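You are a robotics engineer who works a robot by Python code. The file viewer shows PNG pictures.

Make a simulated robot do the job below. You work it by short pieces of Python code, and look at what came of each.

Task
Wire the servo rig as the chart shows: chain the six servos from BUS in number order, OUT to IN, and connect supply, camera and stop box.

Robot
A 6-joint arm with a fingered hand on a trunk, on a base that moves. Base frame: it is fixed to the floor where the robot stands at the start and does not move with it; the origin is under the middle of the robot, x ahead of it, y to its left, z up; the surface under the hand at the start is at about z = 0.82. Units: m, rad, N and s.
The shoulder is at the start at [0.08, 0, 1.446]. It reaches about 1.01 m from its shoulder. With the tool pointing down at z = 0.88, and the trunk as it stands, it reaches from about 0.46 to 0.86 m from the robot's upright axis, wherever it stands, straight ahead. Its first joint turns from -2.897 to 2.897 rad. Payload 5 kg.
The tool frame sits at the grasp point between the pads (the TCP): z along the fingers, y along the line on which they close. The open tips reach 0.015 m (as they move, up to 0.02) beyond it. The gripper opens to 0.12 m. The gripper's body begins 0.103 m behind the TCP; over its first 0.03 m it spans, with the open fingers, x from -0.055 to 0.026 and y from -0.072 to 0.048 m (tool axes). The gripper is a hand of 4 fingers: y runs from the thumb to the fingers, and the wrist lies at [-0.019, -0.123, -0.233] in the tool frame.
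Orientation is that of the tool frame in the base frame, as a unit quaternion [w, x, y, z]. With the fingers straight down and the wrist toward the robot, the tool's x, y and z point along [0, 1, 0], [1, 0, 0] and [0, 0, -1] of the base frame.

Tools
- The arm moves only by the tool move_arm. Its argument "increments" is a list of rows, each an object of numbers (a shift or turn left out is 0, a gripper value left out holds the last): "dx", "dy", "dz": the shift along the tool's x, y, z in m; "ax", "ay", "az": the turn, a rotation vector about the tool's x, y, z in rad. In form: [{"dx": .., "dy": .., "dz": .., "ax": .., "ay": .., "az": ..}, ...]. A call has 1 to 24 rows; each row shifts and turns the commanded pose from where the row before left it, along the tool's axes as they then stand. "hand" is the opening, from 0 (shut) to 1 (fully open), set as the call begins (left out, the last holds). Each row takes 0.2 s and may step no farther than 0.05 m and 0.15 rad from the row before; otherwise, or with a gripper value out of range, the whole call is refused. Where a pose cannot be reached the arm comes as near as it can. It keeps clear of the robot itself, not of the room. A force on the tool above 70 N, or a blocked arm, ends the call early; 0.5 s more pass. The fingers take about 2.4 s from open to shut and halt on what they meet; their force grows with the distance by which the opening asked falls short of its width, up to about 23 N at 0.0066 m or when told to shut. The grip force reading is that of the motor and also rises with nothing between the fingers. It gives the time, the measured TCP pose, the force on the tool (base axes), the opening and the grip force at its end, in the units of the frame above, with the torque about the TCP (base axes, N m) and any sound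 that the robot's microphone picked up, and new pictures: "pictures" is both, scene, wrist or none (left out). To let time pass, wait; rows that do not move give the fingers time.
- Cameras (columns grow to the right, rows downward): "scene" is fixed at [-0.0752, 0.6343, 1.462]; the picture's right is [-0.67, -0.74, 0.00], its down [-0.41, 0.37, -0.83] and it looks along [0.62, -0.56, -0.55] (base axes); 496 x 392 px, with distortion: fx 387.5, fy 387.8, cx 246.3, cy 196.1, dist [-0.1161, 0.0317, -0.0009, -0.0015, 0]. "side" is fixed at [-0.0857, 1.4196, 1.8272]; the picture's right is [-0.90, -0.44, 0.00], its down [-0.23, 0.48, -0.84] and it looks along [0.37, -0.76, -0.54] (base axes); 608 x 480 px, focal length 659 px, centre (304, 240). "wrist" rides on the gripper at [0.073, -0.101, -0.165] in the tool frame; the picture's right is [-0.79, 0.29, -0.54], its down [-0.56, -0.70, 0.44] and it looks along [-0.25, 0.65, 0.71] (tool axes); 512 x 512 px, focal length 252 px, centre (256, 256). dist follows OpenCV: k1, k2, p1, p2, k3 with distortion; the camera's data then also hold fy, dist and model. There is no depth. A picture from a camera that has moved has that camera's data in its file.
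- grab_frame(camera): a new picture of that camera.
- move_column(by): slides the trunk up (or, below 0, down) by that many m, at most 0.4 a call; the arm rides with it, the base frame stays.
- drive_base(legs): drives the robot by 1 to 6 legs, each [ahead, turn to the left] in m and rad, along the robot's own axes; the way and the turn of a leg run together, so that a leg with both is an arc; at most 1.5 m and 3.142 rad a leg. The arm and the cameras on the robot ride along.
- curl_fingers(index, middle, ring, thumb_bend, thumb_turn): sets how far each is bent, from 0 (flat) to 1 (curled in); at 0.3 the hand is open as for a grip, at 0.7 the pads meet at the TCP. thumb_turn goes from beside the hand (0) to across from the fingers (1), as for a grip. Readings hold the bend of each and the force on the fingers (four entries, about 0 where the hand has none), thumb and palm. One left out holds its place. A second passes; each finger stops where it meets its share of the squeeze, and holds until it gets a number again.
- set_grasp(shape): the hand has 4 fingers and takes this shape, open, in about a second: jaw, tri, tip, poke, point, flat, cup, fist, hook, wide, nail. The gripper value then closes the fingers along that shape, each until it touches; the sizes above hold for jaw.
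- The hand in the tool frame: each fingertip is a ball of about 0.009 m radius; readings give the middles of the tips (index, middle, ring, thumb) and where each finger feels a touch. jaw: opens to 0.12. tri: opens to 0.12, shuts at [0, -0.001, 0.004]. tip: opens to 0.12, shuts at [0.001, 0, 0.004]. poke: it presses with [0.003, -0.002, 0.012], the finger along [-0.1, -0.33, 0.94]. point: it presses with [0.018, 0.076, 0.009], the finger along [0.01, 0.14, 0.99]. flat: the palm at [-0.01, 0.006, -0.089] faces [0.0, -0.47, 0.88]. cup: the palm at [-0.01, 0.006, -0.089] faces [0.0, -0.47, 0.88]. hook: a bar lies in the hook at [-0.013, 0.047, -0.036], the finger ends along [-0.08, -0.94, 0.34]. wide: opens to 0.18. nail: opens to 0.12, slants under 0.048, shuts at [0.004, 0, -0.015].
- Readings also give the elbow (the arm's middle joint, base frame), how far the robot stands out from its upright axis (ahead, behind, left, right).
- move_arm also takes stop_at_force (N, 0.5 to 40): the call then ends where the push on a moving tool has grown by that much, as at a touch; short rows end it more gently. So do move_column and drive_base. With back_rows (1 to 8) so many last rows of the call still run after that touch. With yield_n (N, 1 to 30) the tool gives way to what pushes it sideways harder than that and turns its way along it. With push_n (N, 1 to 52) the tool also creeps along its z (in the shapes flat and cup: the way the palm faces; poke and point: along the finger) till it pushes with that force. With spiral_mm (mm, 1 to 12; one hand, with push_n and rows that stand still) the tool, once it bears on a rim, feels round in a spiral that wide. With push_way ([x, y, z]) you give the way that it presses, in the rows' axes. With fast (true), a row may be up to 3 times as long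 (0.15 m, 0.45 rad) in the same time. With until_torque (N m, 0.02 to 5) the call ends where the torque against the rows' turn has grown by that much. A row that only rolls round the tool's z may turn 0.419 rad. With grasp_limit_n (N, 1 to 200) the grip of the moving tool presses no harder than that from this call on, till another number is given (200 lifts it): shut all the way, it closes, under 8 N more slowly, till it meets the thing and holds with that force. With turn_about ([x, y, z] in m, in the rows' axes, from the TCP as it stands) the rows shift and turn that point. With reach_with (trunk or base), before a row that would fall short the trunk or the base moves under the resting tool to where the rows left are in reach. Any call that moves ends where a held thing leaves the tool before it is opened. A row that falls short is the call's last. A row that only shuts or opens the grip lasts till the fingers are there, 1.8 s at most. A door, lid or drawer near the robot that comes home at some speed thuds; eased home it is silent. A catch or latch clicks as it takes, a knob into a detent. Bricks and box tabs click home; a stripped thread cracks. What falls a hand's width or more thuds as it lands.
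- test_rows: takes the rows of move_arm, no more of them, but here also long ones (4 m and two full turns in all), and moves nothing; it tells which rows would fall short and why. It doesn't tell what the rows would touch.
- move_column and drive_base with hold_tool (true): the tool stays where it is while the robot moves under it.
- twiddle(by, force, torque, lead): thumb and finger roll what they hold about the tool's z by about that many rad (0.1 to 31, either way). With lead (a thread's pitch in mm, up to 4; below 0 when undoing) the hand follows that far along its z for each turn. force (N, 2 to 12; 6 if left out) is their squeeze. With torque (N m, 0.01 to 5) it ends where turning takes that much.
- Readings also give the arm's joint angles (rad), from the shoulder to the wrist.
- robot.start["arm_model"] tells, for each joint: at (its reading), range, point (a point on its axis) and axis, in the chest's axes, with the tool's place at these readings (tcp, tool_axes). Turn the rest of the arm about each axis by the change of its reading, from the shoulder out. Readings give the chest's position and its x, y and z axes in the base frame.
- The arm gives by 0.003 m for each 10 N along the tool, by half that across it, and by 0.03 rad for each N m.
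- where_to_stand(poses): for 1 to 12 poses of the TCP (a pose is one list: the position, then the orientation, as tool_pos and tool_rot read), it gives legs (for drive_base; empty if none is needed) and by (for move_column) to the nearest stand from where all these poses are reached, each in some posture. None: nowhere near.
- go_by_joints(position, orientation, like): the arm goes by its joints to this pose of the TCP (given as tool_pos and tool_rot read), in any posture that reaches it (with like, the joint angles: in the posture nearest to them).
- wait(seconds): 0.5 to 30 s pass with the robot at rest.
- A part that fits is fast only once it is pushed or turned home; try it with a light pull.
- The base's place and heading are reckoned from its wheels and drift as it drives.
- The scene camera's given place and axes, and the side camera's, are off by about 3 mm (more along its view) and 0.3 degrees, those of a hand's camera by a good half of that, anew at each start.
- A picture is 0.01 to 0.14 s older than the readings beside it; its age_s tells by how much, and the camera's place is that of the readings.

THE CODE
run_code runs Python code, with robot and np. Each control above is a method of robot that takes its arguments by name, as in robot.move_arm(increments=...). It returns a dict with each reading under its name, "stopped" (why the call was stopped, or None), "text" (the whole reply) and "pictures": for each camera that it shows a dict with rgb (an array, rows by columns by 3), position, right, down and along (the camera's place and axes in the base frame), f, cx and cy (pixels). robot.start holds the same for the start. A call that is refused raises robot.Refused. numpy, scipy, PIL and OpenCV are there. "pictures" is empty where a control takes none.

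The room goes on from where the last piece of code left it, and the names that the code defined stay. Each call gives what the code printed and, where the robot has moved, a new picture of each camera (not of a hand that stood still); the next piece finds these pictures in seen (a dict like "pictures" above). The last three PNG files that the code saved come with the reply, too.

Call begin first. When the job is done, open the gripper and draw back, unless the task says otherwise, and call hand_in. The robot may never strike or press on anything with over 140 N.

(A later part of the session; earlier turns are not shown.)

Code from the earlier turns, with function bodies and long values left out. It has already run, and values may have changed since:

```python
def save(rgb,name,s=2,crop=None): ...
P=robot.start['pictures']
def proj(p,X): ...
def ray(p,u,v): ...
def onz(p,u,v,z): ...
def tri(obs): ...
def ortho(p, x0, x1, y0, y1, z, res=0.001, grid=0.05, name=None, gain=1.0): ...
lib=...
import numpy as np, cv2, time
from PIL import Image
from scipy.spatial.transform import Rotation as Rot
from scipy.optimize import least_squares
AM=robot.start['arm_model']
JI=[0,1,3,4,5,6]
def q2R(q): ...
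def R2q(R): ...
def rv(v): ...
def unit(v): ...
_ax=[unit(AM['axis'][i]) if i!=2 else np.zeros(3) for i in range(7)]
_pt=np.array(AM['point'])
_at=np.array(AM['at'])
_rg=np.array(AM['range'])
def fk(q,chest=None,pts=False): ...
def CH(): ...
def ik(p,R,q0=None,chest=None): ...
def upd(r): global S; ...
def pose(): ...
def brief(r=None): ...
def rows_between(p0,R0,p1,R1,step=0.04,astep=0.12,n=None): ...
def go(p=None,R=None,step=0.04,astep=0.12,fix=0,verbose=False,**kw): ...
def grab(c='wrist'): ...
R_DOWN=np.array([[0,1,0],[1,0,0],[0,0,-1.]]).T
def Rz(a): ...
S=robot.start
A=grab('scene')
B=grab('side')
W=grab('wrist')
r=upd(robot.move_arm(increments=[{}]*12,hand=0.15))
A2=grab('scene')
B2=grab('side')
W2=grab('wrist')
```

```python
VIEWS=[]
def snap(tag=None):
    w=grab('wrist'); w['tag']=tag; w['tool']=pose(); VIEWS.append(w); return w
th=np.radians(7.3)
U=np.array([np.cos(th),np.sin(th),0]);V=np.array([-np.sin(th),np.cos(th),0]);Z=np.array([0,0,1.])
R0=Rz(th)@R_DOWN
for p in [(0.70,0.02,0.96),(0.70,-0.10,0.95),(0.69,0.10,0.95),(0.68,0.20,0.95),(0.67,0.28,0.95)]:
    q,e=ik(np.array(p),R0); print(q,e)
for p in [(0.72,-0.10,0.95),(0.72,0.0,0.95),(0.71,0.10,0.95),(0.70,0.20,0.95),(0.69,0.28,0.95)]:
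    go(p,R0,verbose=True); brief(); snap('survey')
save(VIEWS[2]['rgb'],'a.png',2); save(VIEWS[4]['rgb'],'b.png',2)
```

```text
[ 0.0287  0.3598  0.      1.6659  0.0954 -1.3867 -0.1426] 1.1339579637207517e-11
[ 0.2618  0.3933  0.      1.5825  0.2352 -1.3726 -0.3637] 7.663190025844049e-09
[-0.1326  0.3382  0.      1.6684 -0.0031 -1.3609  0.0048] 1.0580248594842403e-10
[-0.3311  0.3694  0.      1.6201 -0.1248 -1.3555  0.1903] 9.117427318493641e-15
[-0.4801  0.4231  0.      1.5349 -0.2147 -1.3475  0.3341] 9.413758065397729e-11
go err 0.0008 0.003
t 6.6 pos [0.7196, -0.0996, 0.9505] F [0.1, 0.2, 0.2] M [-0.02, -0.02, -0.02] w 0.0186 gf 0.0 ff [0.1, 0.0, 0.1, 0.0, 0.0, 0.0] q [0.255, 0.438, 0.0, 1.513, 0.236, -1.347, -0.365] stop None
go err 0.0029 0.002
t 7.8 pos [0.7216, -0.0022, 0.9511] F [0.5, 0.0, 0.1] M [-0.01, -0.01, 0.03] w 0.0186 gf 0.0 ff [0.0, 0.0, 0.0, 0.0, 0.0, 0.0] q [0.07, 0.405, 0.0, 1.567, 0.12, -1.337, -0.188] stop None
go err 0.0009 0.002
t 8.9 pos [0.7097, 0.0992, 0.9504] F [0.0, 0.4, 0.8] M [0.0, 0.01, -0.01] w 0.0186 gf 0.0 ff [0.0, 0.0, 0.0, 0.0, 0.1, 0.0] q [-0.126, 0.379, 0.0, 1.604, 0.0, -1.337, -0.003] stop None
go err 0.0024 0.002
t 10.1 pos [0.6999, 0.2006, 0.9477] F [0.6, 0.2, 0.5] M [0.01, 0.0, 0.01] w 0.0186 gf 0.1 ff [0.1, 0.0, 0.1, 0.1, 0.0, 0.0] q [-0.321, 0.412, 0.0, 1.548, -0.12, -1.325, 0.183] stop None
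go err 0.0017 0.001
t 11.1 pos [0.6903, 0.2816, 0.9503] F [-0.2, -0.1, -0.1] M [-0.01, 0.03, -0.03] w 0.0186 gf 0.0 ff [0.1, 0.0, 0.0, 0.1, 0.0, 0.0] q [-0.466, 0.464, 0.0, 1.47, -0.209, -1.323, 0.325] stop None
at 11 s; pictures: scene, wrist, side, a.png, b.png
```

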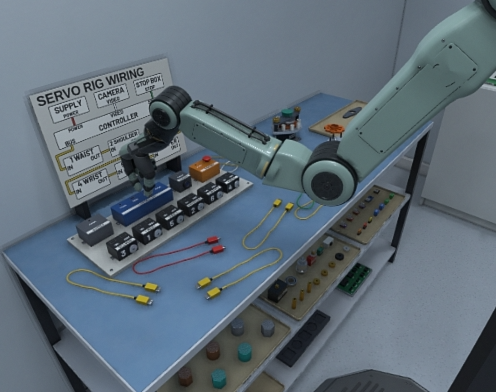

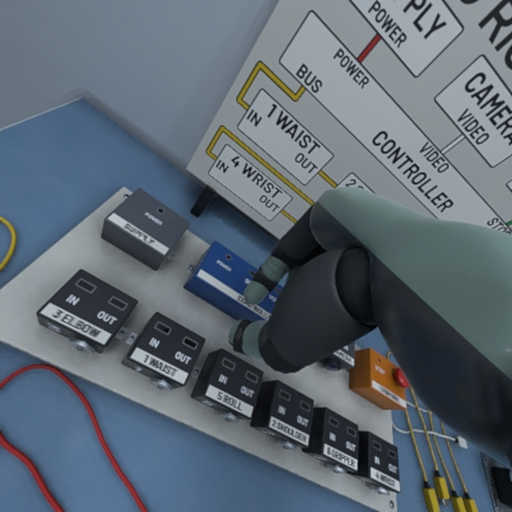

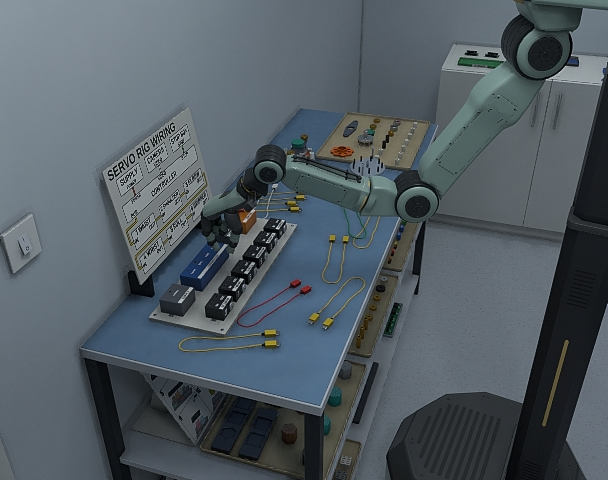

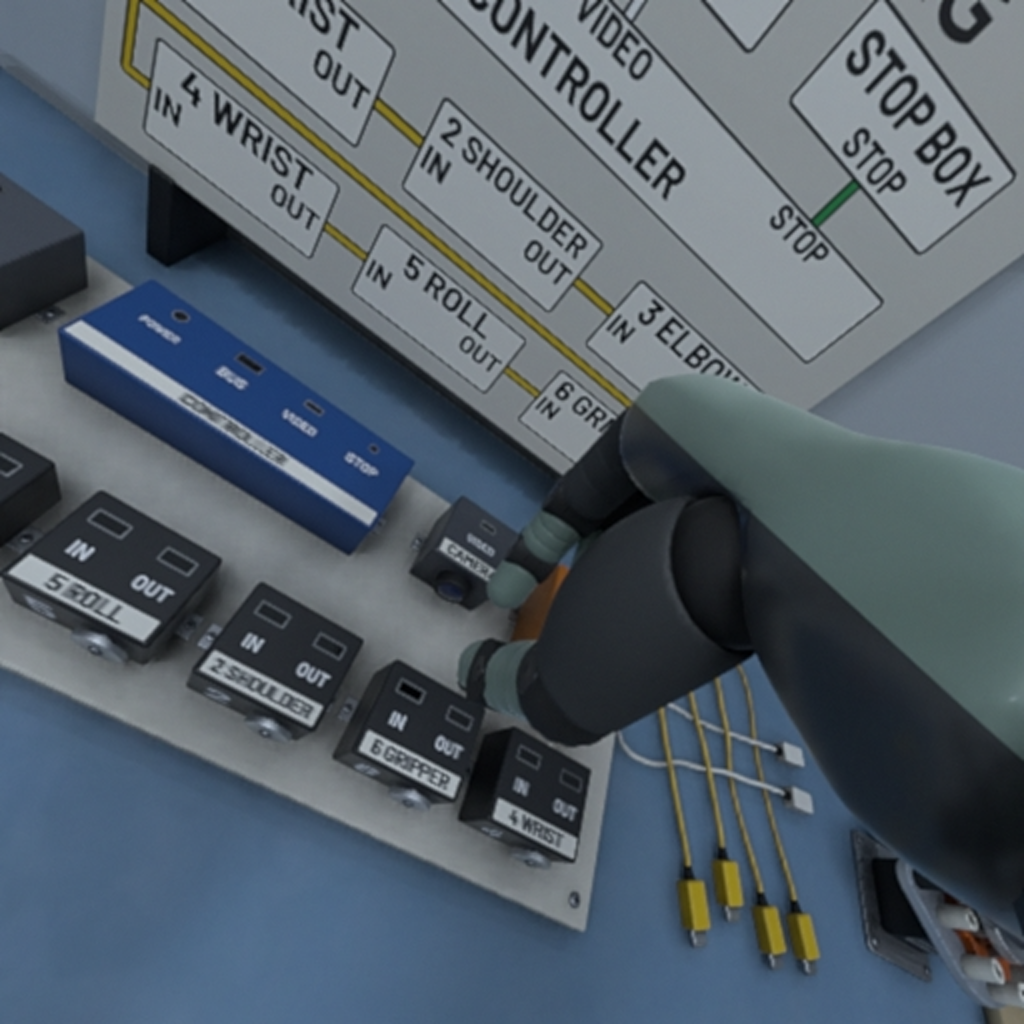

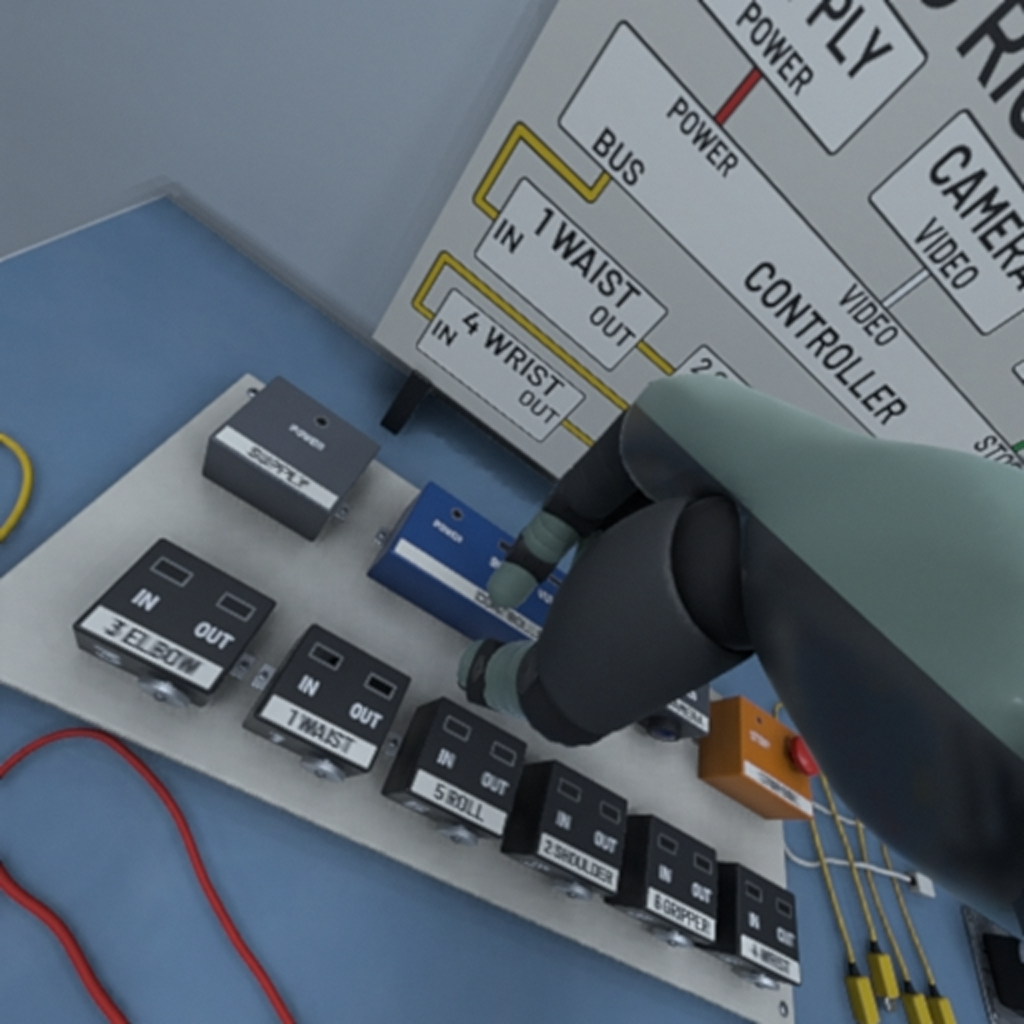

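```python
a,b=VIEWS[2],VIEWS[4]
for nm,pa,pb in [('5IN',(110,523),(456,726)),('5OUT',(177,561),(504,752)),('2IN',(273,614),(568,790)),('ctlPOWER',(180,316),(456,513)),('boardhole',(574,899),(783,1009))]:
    print(nm,tri([(a,(pa[0]+.5)/2-.5,(pa[1]+.5)/2-.5),(b,(pb[0]+.5)/2-.5,(pb[1]+.5)/2-.5)]))
upd(robot.wait(seconds=1)); brief()
for w in VIEWS:
    p,R=w['tool']; print(R.T@(w['position']-p), R.T@w['along'], w['age_s'])
r=robot.grab_frame(camera='wrist'); print(r.keys(), r['text'])
```

```text
5IN (array([0.6786, 0.2472, 0.8644]), [array([ 0.6 , -0.62]), array([-0.31,  0.63])])
5OUT (array([0.6821, 0.2171, 0.8659]), [array([ 0.75, -0.88]), array([-0.4 ,  0.87])])
2IN (array([0.6881, 0.1713, 0.8644]), [array([ 0.17, -0.27]), array([-0.09,  0.26])])
ctlPOWER (array([0.782 , 0.3138, 0.8702]), [array([ 0.3 , -0.35]), array([-0.24,  0.36])])
boardhole (array([ 0.6721, -0.0553,  0.8337]), [array([ 0.11, -0.6 ]), array([-0.06,  0.53])])
t 12.1 pos [0.6904, 0.2811, 0.9505] F [1.0, 0.5, 0.3] M [0.03, -0.01, 0.01] w 0.0186 gf 0.1 ff [0.0, 0.0, 0.1, 0.0, 0.0, 0.1] q [-0.464, 0.464, 0.0, 1.471, -0.206, -1.321, 0.323] stop None
[ 0.0728 -0.1009 -0.1643] [-0.2537  0.6536  0.7131] 0.027
[ 0.0725 -0.0997 -0.163 ] [-0.2508  0.6522  0.7154] 0.046
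[ 0.0716 -0.1008 -0.163 ] [-0.2501  0.6536  0.7144] 0.016
[ 0.0725 -0.1001 -0.1643] [-0.2535  0.6519  0.7146] 0.036
[ 0.0726 -0.0994 -0.1647] [-0.254   0.6518  0.7146] 0.039
dict_keys(['stopped', 'text', 'taken', 'pictures']) taken
at 12 s; pictures: scene, wrist, side
```

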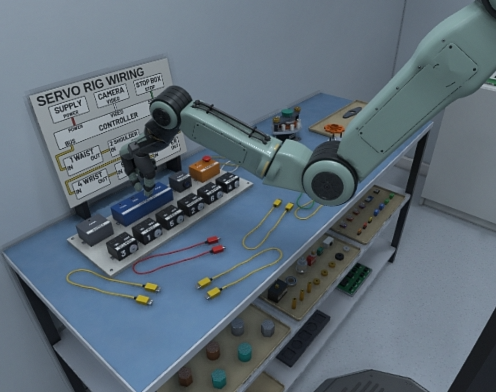

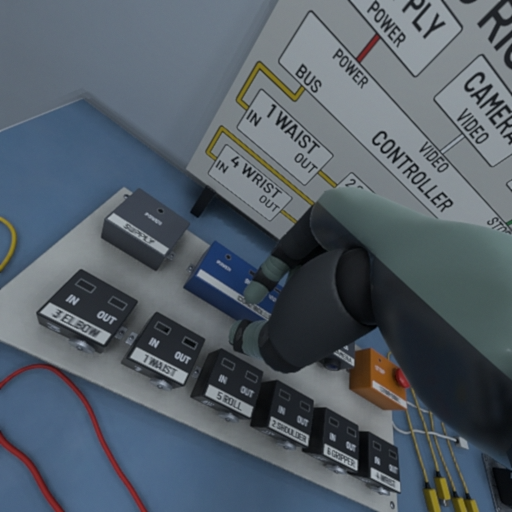

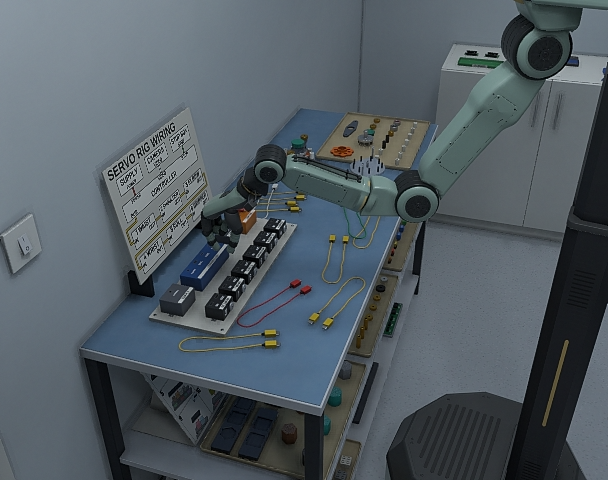

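```python
for i in range(4):
    upd(robot.wait(seconds=0.5)); w=grab(); p,R=pose(); print(S['tool_pos'],S['tool_rot'],w['position'],w['along'],R.T@(w['position']-p),S['chest position'])
def Rins(beta,yaw=0):
    # tool y=+V, z tilted toward +U by beta (hand leans toward robot)
    z=-Z*np.cos(beta)+U*np.sin(beta); y=V; x=np.cross(y,z)
    return Rz(yaw)@np.array([x,y,z]).T
def RinsB(beta,yaw=0):
    z=-Z*np.cos(beta)+U*np.sin(beta); y=-V; x=np.cross(y,z)
    return Rz(yaw)@np.array([x,y,z]).T
for b in [30,45,60]:
  for p in [(0.66,0.39,0.89),(0.69,0.17,0.89),(0.715,-0.02,0.89),(0.77,0.41,0.89),(0.83,0.02,0.89)]:
    q,e=ik(np.array(p),Rins(np.radians(b))); _,_,pts=fk(q,pts=True)
    q2,e2=ik(np.array(p),RinsB(np.radians(b)))
    print(b,p,q.round(2),round(e,4),pts[3].round(2),q2.round(2),round(e2,4))
```

```text
[0.6894, 0.2807, 0.9506] [0.0, 0.66, 0.752, 0.0] [0.5812 0.3385 1.1148] [ 0.6799 -0.1678 -0.7139] [ 0.0714 -0.0998 -0.1642] [-0.0, -0.0011, 1.4464]
[0.6894, 0.2807, 0.9506] [0.0, 0.66, 0.752, 0.0] [0.5813 0.3384 1.1149] [ 0.68   -0.1678 -0.7138] [ 0.0712 -0.0997 -0.1643] [-0.0, -0.0012, 1.4464]
[0.6894, 0.2807, 0.9506] [0.0, 0.66, 0.752, 0.0] [0.5813 0.3384 1.1149] [ 0.68   -0.1677 -0.7138] [ 0.0712 -0.0997 -0.1643] [-0.0, -0.0012, 1.4464]
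[0.6894, 0.2807, 0.9506] [0.0, 0.66, 0.752, 0.0] [0.5813 0.3384 1.1149] [ 0.68   -0.1677 -0.7138] [ 0.0712 -0.0997 -0.1643] [-0.0, -0.0012, 1.4464]
30 (0.66, 0.39, 0.89) [-0.48  0.47  0.    1.22  0.52 -1.05 -1.51] 0.0 [0.27 0.1  1.1 ] [-0.85  0.97  0.    0.21 -0.81 -1.4   2.72] 0.0009
30 (0.69, 0.17, 0.89) [-0.07  0.38  0.    1.36  0.7  -1.33 -1.84] 0.0 [0.27 0.01 1.08] [-0.54  0.41  0.    1.26 -0.79 -1.51  2.14] 0.0
30 (0.715, -0.02, 0.89) [ 0.27  0.5   0.    1.16  0.79 -1.5  -2.14] 0.0 [ 0.3  -0.06  1.11] [-0.18  0.29  0.    1.44 -0.7  -1.31  1.84] 0.0
30 (0.77, 0.41, 0.89) [-0.43  0.98  0.    0.25  0.78 -0.71 -1.92] 0.0 [0.41 0.15 1.25] [-0.74  1.01  0.    0.21 -0.82 -1.22  2.61] 0.0649
30 (0.83, 0.02, 0.89) [ 0.17  1.    0.    0.21  0.88 -1.1  -2.41] 0.0067 [ 0.44 -0.06  1.26] [-0.21  0.66  0.    0.83 -0.76 -1.15  2.03] 0.0
45 (0.66, 0.39, 0.89) [-0.51  0.33  0.    1.34  0.5  -0.81 -1.65] 0.0 [0.23 0.08 1.07] [-0.9   0.78  0.    0.46 -0.99 -1.41  2.88] 0.0
45 (0.69, 0.17, 0.89) [-0.06  0.24  0.    1.47  0.79 -1.11 -2.05] 0.0 [0.21 0.01 1.06] [-0.58  0.3   0.    1.31 -0.94 -1.34  2.4 ] 0.0
45 (0.715, -0.02, 0.89) [ 0.31  0.37  0.    1.28  0.93 -1.36 -2.35] 0.0 [ 0.26 -0.06  1.08] [-0.18  0.17  0.    1.48 -0.81 -1.06  2.09] 0.0
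45 (0.77, 0.41, 0.89) [-0.45  0.68  0.    0.74  0.71 -0.64 -1.92] 0.0 [0.34 0.12 1.16] [-0.78  0.95  0.    0.21 -1.02 -1.16  2.88] 0.0555
45 (0.83, 0.02, 0.89) [ 0.19  0.73  0.    0.65  0.99 -1.11 -2.51] 0.0 [ 0.37 -0.06  1.17] [-0.21  0.52  0.    0.95 -0.9  -0.97  2.27] 0.0
60 (0.66, 0.39, 0.89) [-0.54  0.24  0.    1.34  0.59 -0.51 -1.89] 0.0 [0.19 0.07 1.06] [-0.93  0.62  0.    0.67 -1.16 -1.38  3.  ] 0.0216
60 (0.69, 0.17, 0.89) [-0.06  0.14  0.    1.47  0.99 -0.89 -2.38] 0.0 [0.17 0.   1.05] [-0.61  0.24  0.    1.24 -1.16 -1.19  2.74] 0.0
60 (0.715, -0.02, 0.89) [ 0.34  0.28  0.    1.28  1.14 -1.22 -2.66] 0.0 [ 0.22 -0.05  1.07] [-0.18  0.1   0.    1.42 -1.05 -0.83  2.48] 0.0
60 (0.77, 0.41, 0.89) [-0.48  0.57  0.    0.81  0.96 -0.42 -2.3 ] 0.0 [0.3  0.11 1.12] [-0.8   0.81  0.    0.4  -1.17 -1.16  3.  ] 0.0638
60 (0.83, 0.02, 0.89) [ 0.21  0.61  0.    0.74  1.22 -1.02 -2.82] 0.0 [ 0.34 -0.06  1.14] [-0.22  0.45  0.    0.91 -1.2  -0.79  2.69] 0.0
at 14 s; pictures: scene, wrist, side
```

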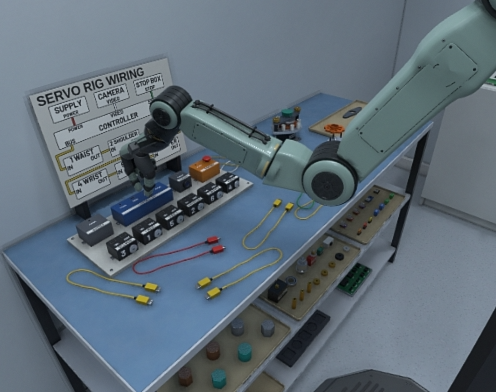

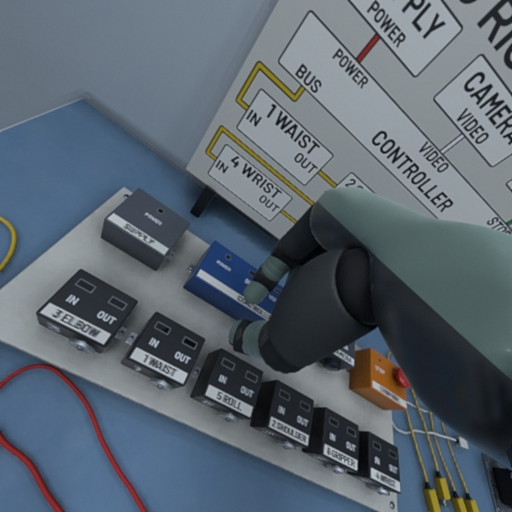

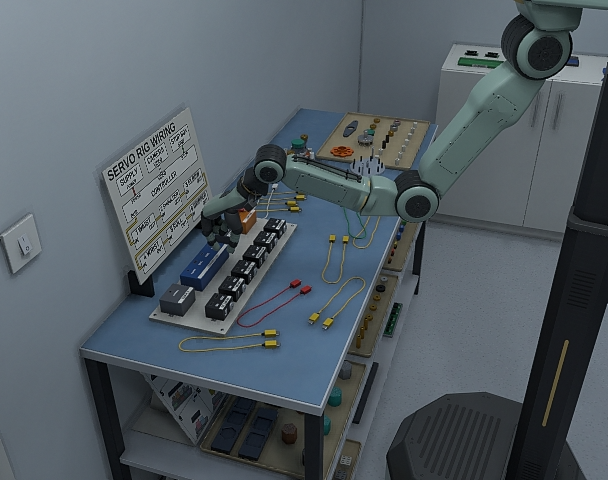

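```python
def uv2p(u,v,z): return U*u+V*v+Z*z
def p2uv(p): return np.array([p@U,p@V,p[2]])
print(p2uv(np.array([0.6786, 0.2472, 0.8644])),p2uv(np.array([0.782 , 0.3138, 0.8702])))
def snap(tag=None,settle=0.5):
    if settle: upd(robot.wait(seconds=settle))
    w=grab('wrist'); w['tag']=tag; w['tool']=pose(); w['q']=S['joint angles']; VIEWS.append(w); return w
go(uv2p(0.74,0.2,0.96),Rins(np.radians(40)),verbose=True)
n0=len(VIEWS)
for v in [0.33,0.25,0.17,0.09,0.01,-0.07,-0.14]:
    go(uv2p(0.775,v,0.925),Rins(np.radians(40))); snap('tilt40'); brief()
save(VIEWS[n0+1]['rgb'],'a.png',2); save(VIEWS[n0+5]['rgb'],'b.png',2)
```

```text
[0.7045 0.159  0.8644] [0.8155 0.2119 0.8702]
go err 0.0009 0.002
t 19.5 pos [0.7287, 0.4257, 0.9256] F [0.1, -0.1, 0.4] M [0.0, 0.01, 0.0] w 0.0186 gf 0.1 ff [0.0, 0.1, 0.0, 0.0, 0.0, 0.1] q [-0.497, 0.597, 0.0, 1.045, 0.513, -0.862, -1.616] stop None
t 21.0 pos [0.7364, 0.3469, 0.9233] F [0.4, -0.7, 0.4] M [-0.01, 0.0, 0.02] w 0.0186 gf 0.0 ff [0.1, 0.0, 0.1, 0.1, 0.0, 0.0] q [-0.37, 0.517, 0.0, 1.178, 0.588, -0.969, -1.723] stop None
t 22.5 pos [0.7461, 0.2675, 0.9259] F [-0.4, -0.1, -0.6] M [-0.03, -0.01, -0.01] w 0.0186 gf 0.0 ff [0.1, 0.0, 0.1, 0.0, 0.1, 0.1] q [-0.23, 0.478, 0.0, 1.251, 0.663, -1.087, -1.826] stop None
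t 24.1 pos [0.7556, 0.1868, 0.926] F [0.1, -1.2, -0.8] M [0.01, -0.04, 0.0] w 0.0186 gf 0.0 ff [0.0, 0.1, 0.0, 0.0, 0.0, 0.0] q [-0.086, 0.468, 0.0, 1.267, 0.738, -1.178, -1.95] stop None
t 25.4 pos [0.7662, 0.1106, 0.9249] F [-0.3, 0.3, 0.6] M [-0.02, 0.01, -0.02] w 0.0186 gf 0.0 ff [0.0, 0.0, 0.0, 0.0, 0.0, 0.0] q [0.049, 0.494, 0.0, 1.222, 0.798, -1.255, -2.056] stop None
t 27.1 pos [0.7801, 0.0264, 0.9254] F [0.4, 0.1, -0.2] M [-0.01, -0.02, -0.01] w 0.0186 gf 0.0 ff [0.0, 0.0, 0.1, 0.1, 0.0, 0.0] q [0.19, 0.564, 0.0, 1.105, 0.853, -1.332, -2.196] stop None
t 28.4 pos [0.7869, -0.0397, 0.9241] F [-0.3, -0.9, -0.8] M [0.0, 0.0, -0.01] w 0.0186 gf 0.0 ff [0.0, 0.1, 0.0, 0.0, 0.0, 0.1] q [0.297, 0.641, 0.0, 0.963, 0.887, -1.372, -2.316] stop None
at 28 s; pictures: scene, wrist, side, a.png, b.png
```

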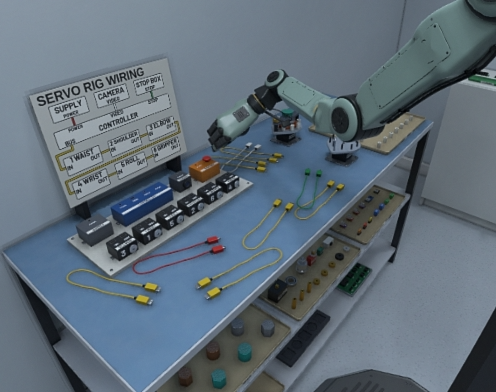

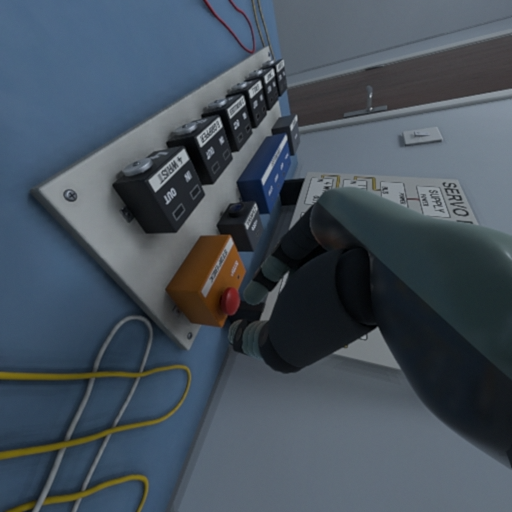

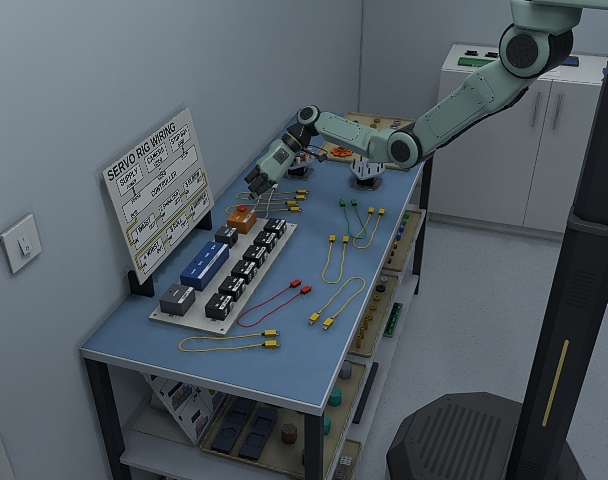

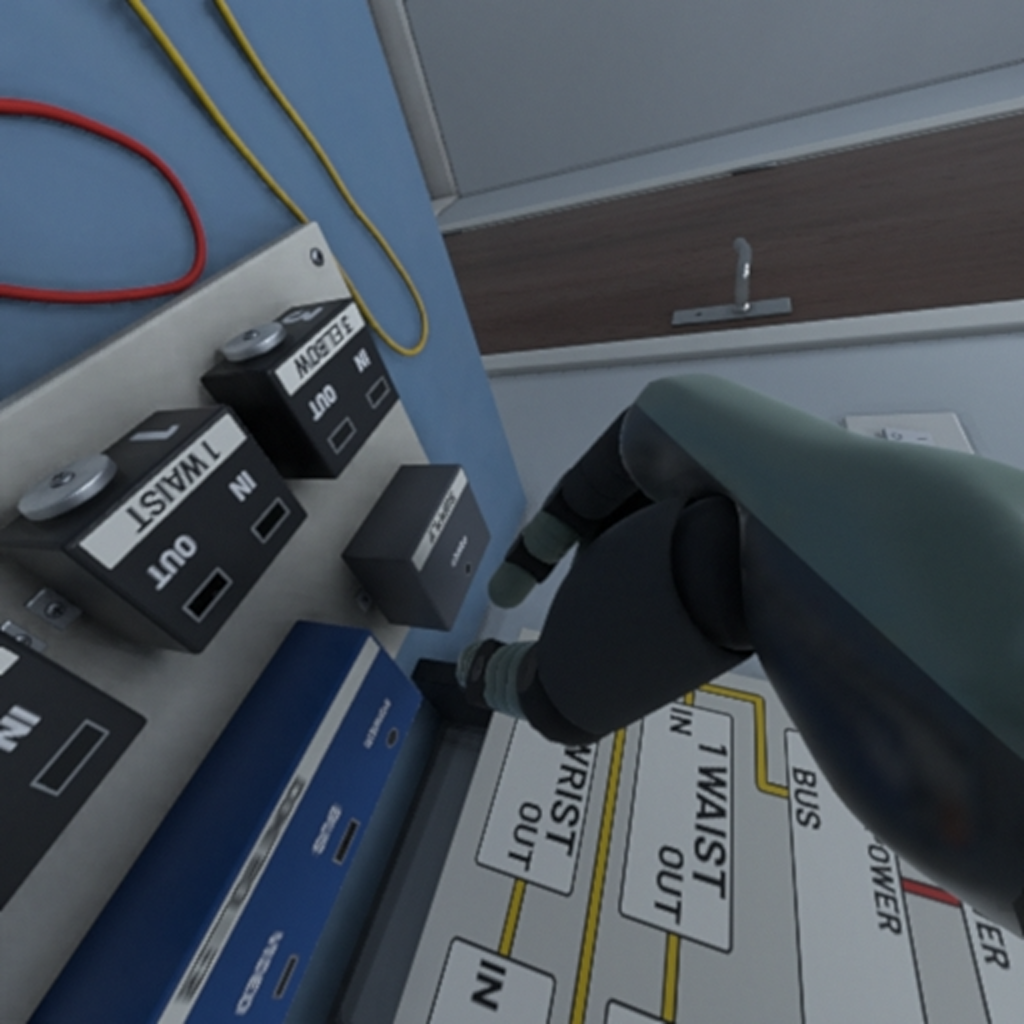

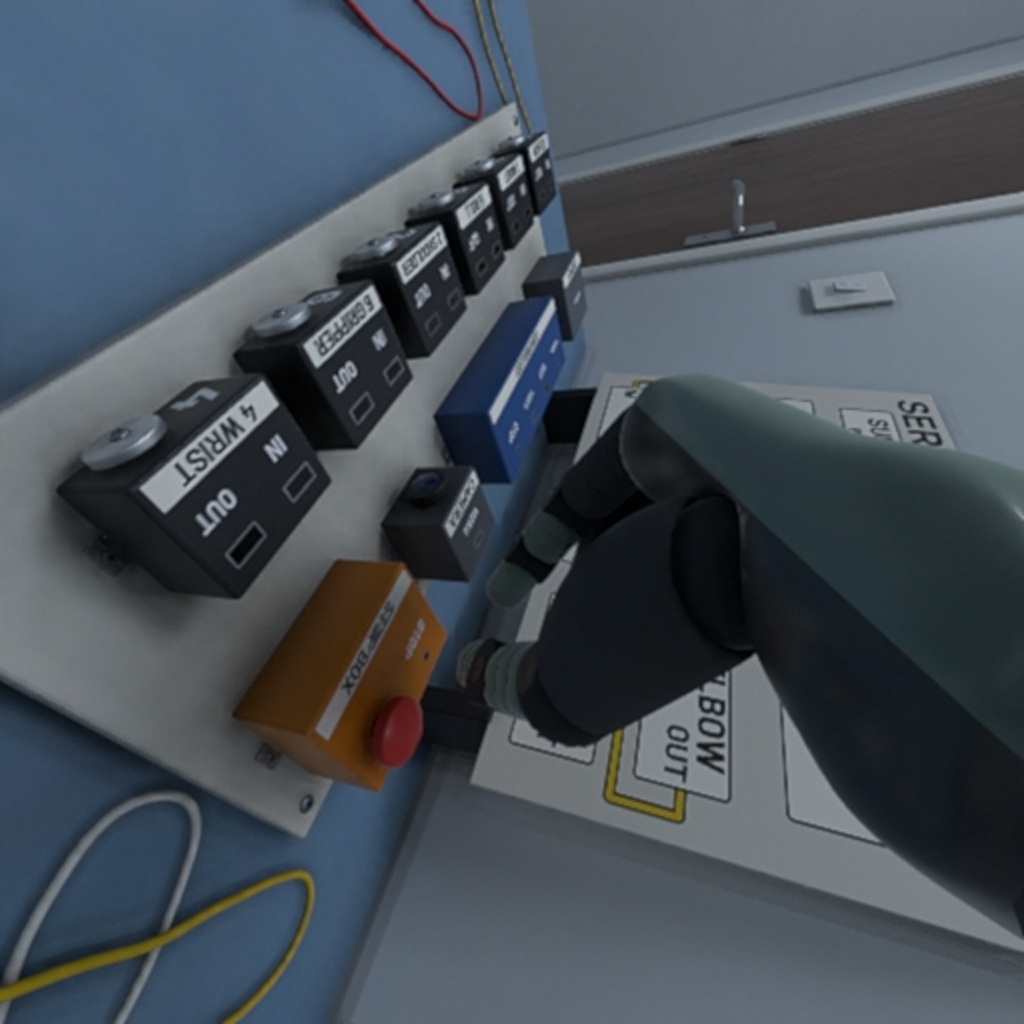

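```python
def patch(p,c,a,b,ha,hb,res):
    # image up = a, left = b
    s=np.arange(ha,-ha-1e-9,-res); t=np.arange(hb,-hb-1e-9,-res)
    T,Sg=np.meshgrid(t,s)
    X=np.asarray(c)+Sg[...,None]*a+T[...,None]*b
    uv=proj(p,X).astype(np.float32)
    return cv2.remap(p['rgb'],uv[...,0],uv[...,1],cv2.INTER_CUBIC)
def gam(im,g=0.7): return (255*(im/255.)**g).astype(np.uint8)
ims=[patch(VIEWS[i],uv2p(0.70,0.12,0.865),U,V,0.025,0.24,0.0003) for i in [2,4,5,6,7,8,9,10]]
Image.fromarray(gam(np.vstack(ims))).save('a.png')
```

```text
at 28 s; pictures: a.png
```

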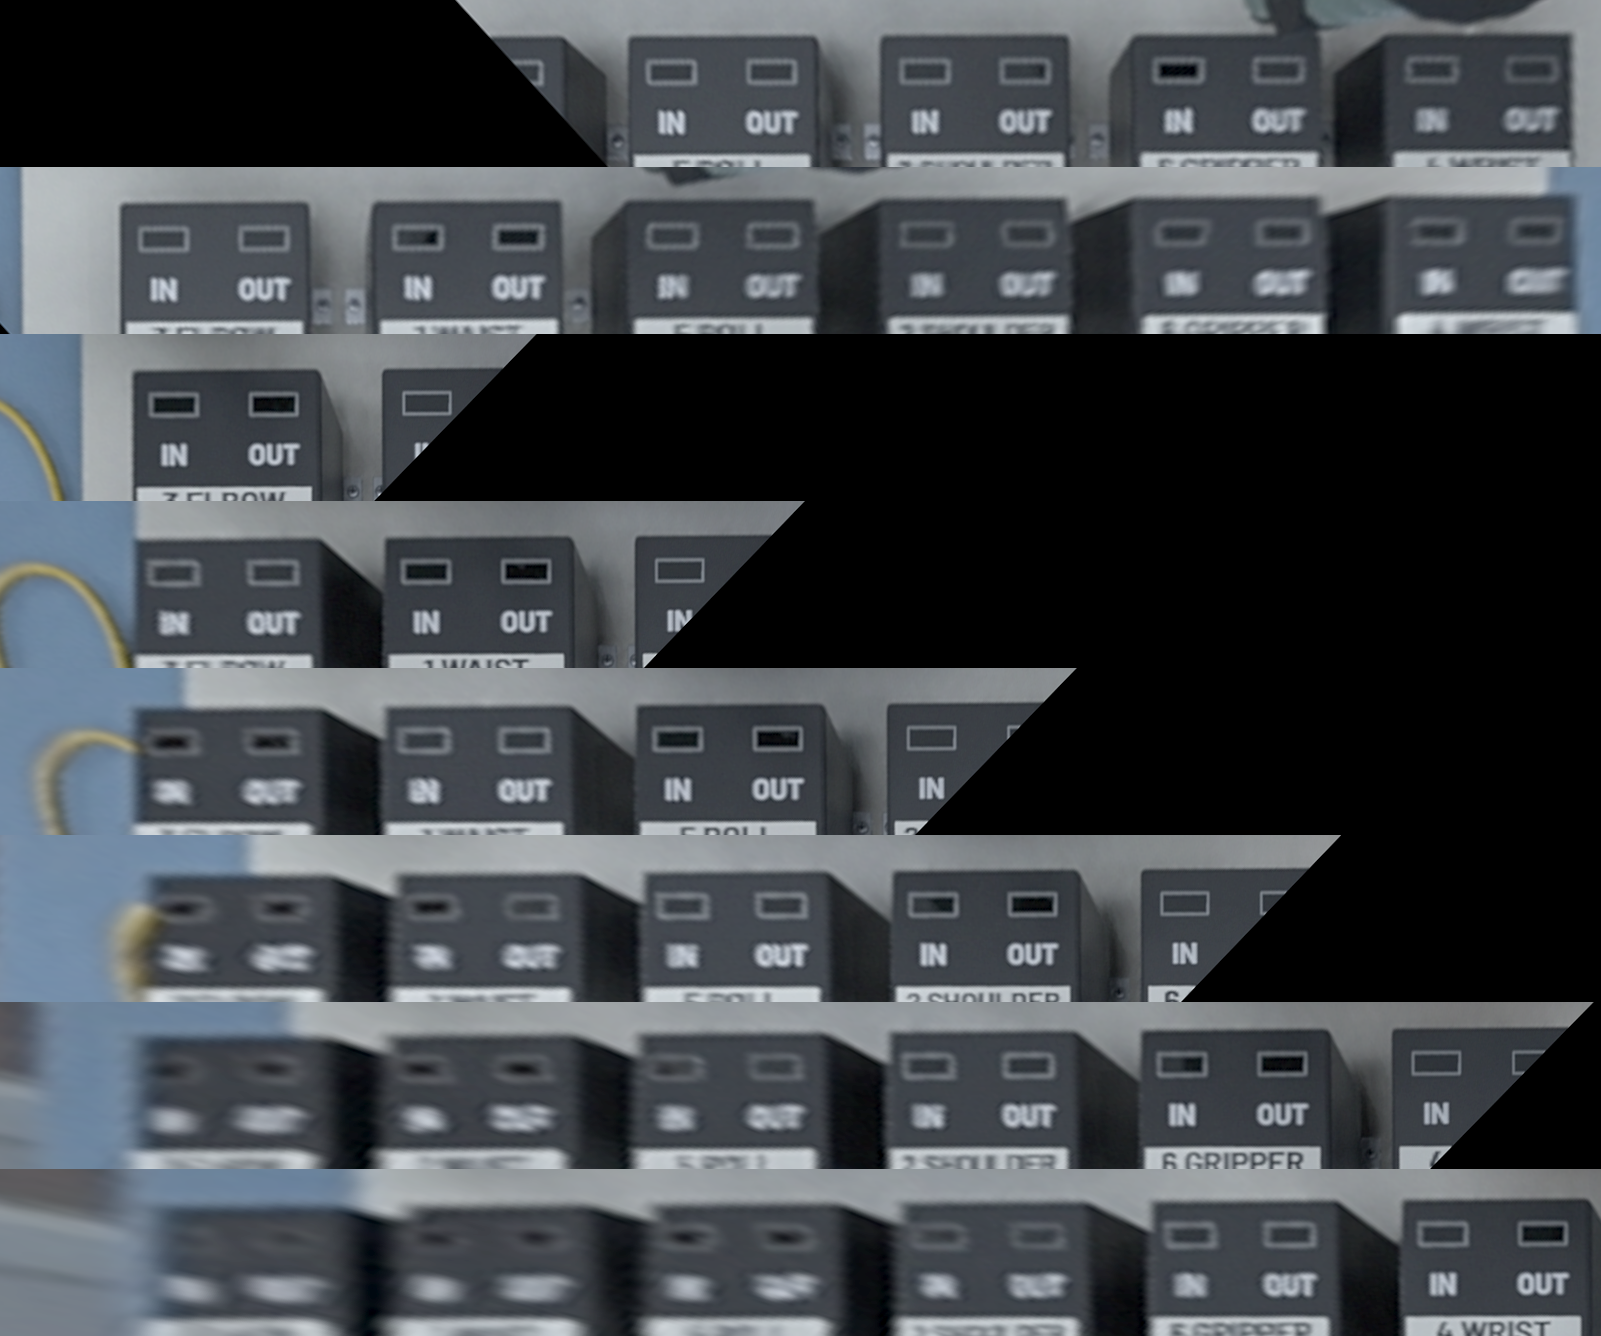

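```python
lib2=r'''
def check_path(wps,q0=None,p0=None,R0=None,verbose=False):
    if p0 is None: p0,R0=pose()
    q=np.array(S['joint angles'] if q0 is None else q0,float); worst=0; jump=0; lo=9
    for p1,R1 in wps:
        p1=np.array(p1,float)
        w=Rot.from_matrix(R0.T@R1).as_rotvec()
        n=int(max(1,np.ceil(np.linalg.norm(p1-p0)/0.05),np.ceil(np.linalg.norm(w)/0.15)))
        for i in range(1,n+1):
            qn,e=ik(p0+(p1-p0)*i/n,R0@rv(w*i/n),q)
            worst=max(worst,e); jump=max(jump,np.abs(qn-q).max()); q=qn
            pts=fk(q,pts=True)[2]; lo=min(lo,pts[3:,2].min())
        if verbose: print('  ',q.round(2),round(e,4))
        p0,R0=p1,R1
    return worst,jump,lo,q
def gopath(wps,step=0.04,astep=0.12,force=False,**kw):
    worst,jump,lo,q=check_path(wps)
    if (worst>0.002 or jump>0.7) and not force:
        print('PATH REFUSED',worst,jump,lo,q); check_path(wps,verbose=True); raise RuntimeError('path')
    p0,R0=pose(); rows=[]
    for p1,R1 in wps:
        p1=np.array(p1,float); rows+=rows_between(p0,R0,p1,R1,step,astep); p0,R0=p1,R1
    for i in range(0,len(rows),24):
        r=upd(robot.move_arm(increments=rows[i:i+24],**kw))
        if r['stopped']:
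            print('STOPPED',r['stopped']); raise RuntimeError('stopped')
    p,R=pose(); e=np.linalg.norm(p0-p); ea=np.linalg.norm(Rot.from_matrix(R0.T@R).as_rotvec())
    if e>0.005 or ea>0.03: print('gopath err %.4f %.3f'%(e,ea), r['text'][:300])
    return r
def Ryaw(a): return Rz(th+a)@R_DOWN
'''
exec(lib2)
n0=len(VIEWS)
gopath([(uv2p(0.74,-0.05,0.96),Rins(np.radians(15)))]); snap('cal')
gopath([(uv2p(0.74,0.10,0.93),Rins(np.radians(10)))]); snap('cal')
gopath([(uv2p(0.76,0.24,0.93),Rins(np.radians(10)))]); snap('cal')
gopath([(uv2p(0.76,0.10,0.93),Ryaw(np.radians(45)))]); snap('cal')
gopath([(uv2p(0.78,-0.06,0.93),Ryaw(np.radians(45)))]); snap('cal')
gopath([(uv2p(0.77,-0.12,0.94),Ryaw(np.radians(0)))]); snap('cal')
gopath([(uv2p(0.77,0.05,0.93),Ryaw(np.radians(0)))]); snap('cal')
gopath([(uv2p(0.77,0.19,0.93),Ryaw(np.radians(0)))]); snap('cal')
gopath([(uv2p(0.72,0.14,0.93),Ryaw(np.radians(-45)))]); snap('cal')
gopath([(uv2p(0.72,-0.05,0.93),Ryaw(np.radians(-45)))]); snap('cal')
gopath([(uv2p(0.66,-0.10,0.93),Ryaw(np.radians(-90)))]); snap('cal')
gopath([(uv2p(0.66,0.02,0.93),Ryaw(np.radians(-90)))]); snap('cal')
gopath([(uv2p(0.66,0.14,0.93),Ryaw(np.radians(-90)))]); snap('cal')
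brief()
ims=[cv2.resize(w['rgb'],(320,320),interpolation=cv2.INTER_AREA) for w in VIEWS[n0:]]
ims+= [np.zeros_like(ims[0])]*2
Image.fromarray(np.vstack([np.hstack(ims[i:i+5]) for i in (0,5,10)])).save('a.png')
```

```text
t 55.8 pos [0.6346, 0.226, 0.9289] F [-0.3, 0.9, -0.1] M [-0.02, -0.05, 0.01] w 0.0186 gf 0.1 ff [0.0, 0.0, 0.0, 0.0, 0.1, 0.0] q [-0.585, 0.667, 0.0, 1.052, -0.627, -1.963, 1.855] stop None
at 56 s; pictures: scene, wrist, side, a.png
```

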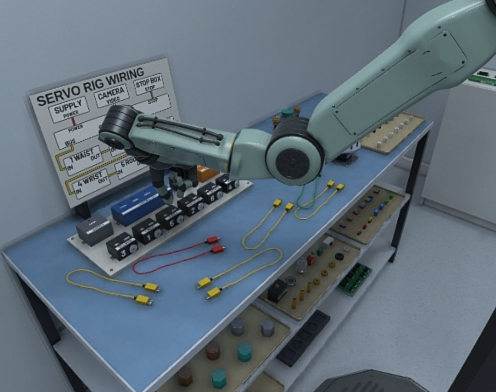

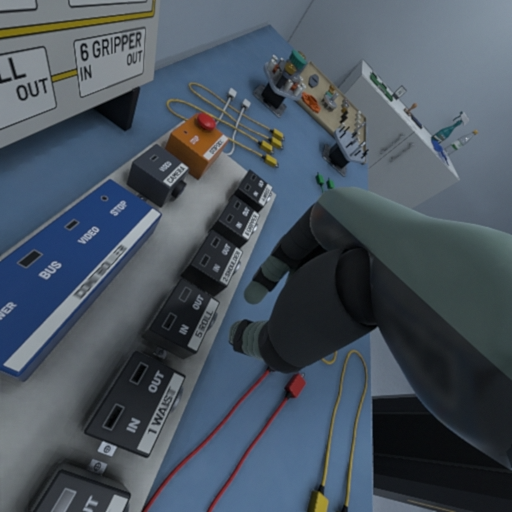

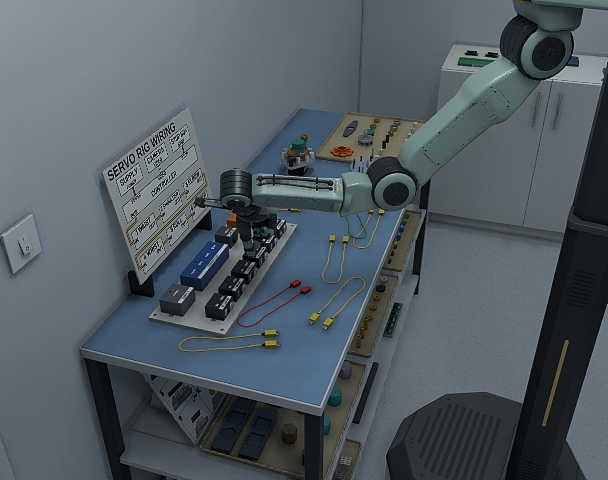

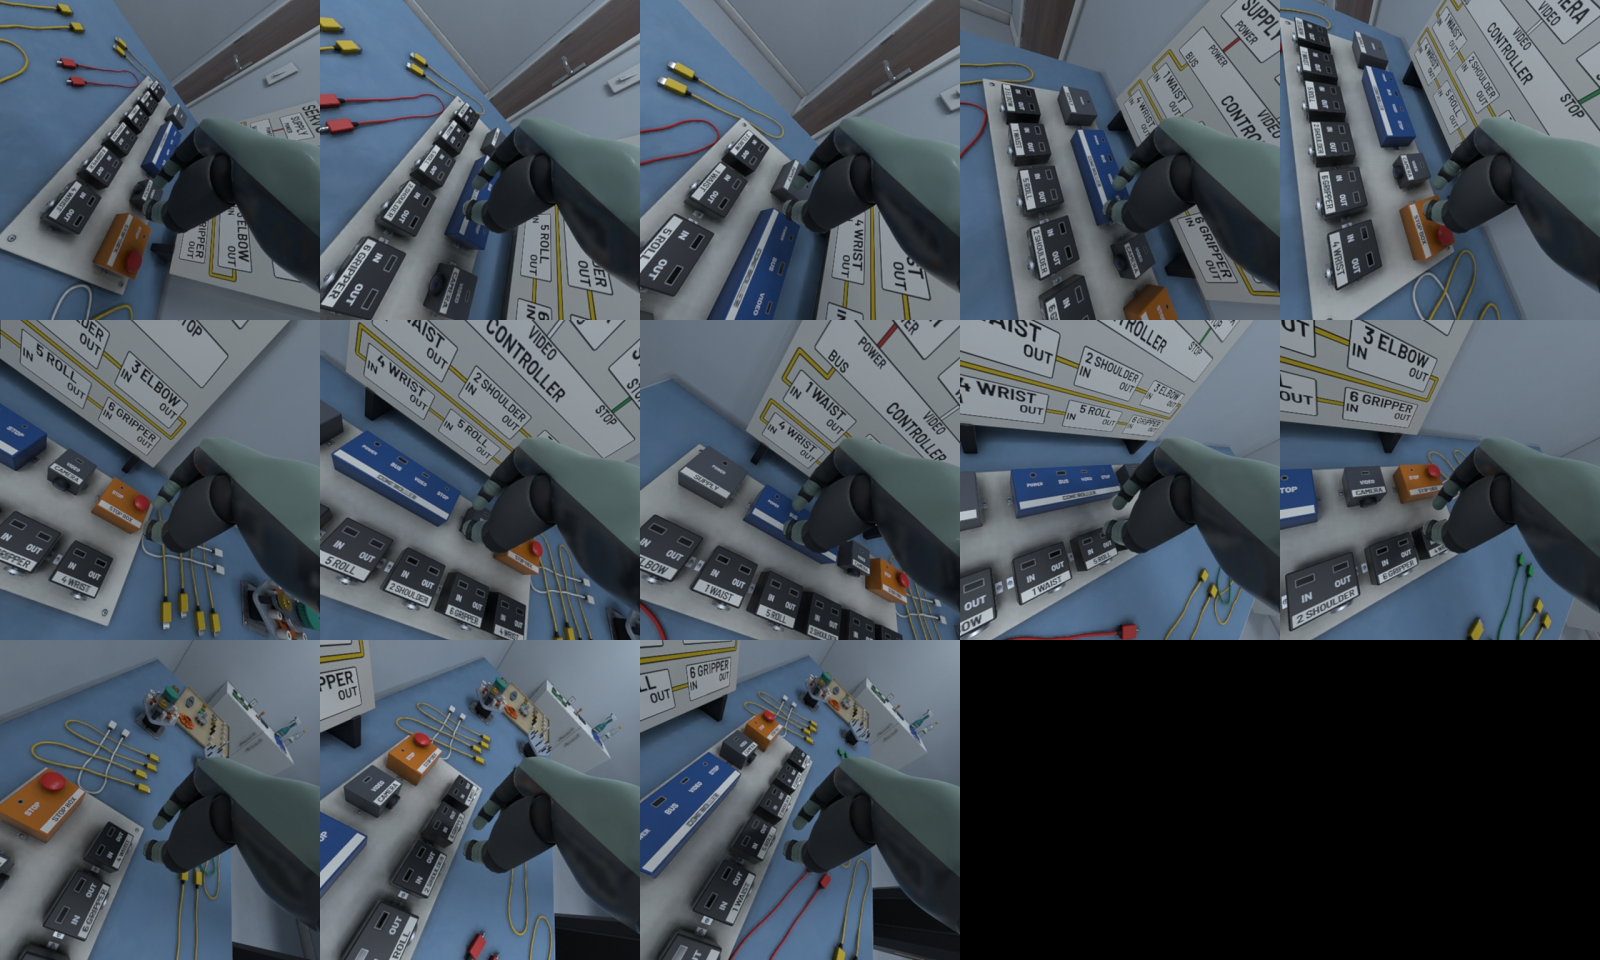

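```python
ims=[patch(VIEWS[i],uv2p(0.805,0.12,0.868),U,V,0.03,0.24,0.0003) for i in [2,4,16,18,19,20,22,24]]
Image.fromarray(gam(np.vstack(ims))).save('a.png')
print(len(VIEWS))
```

```text
25
at 56 s; pictures: a.png
```

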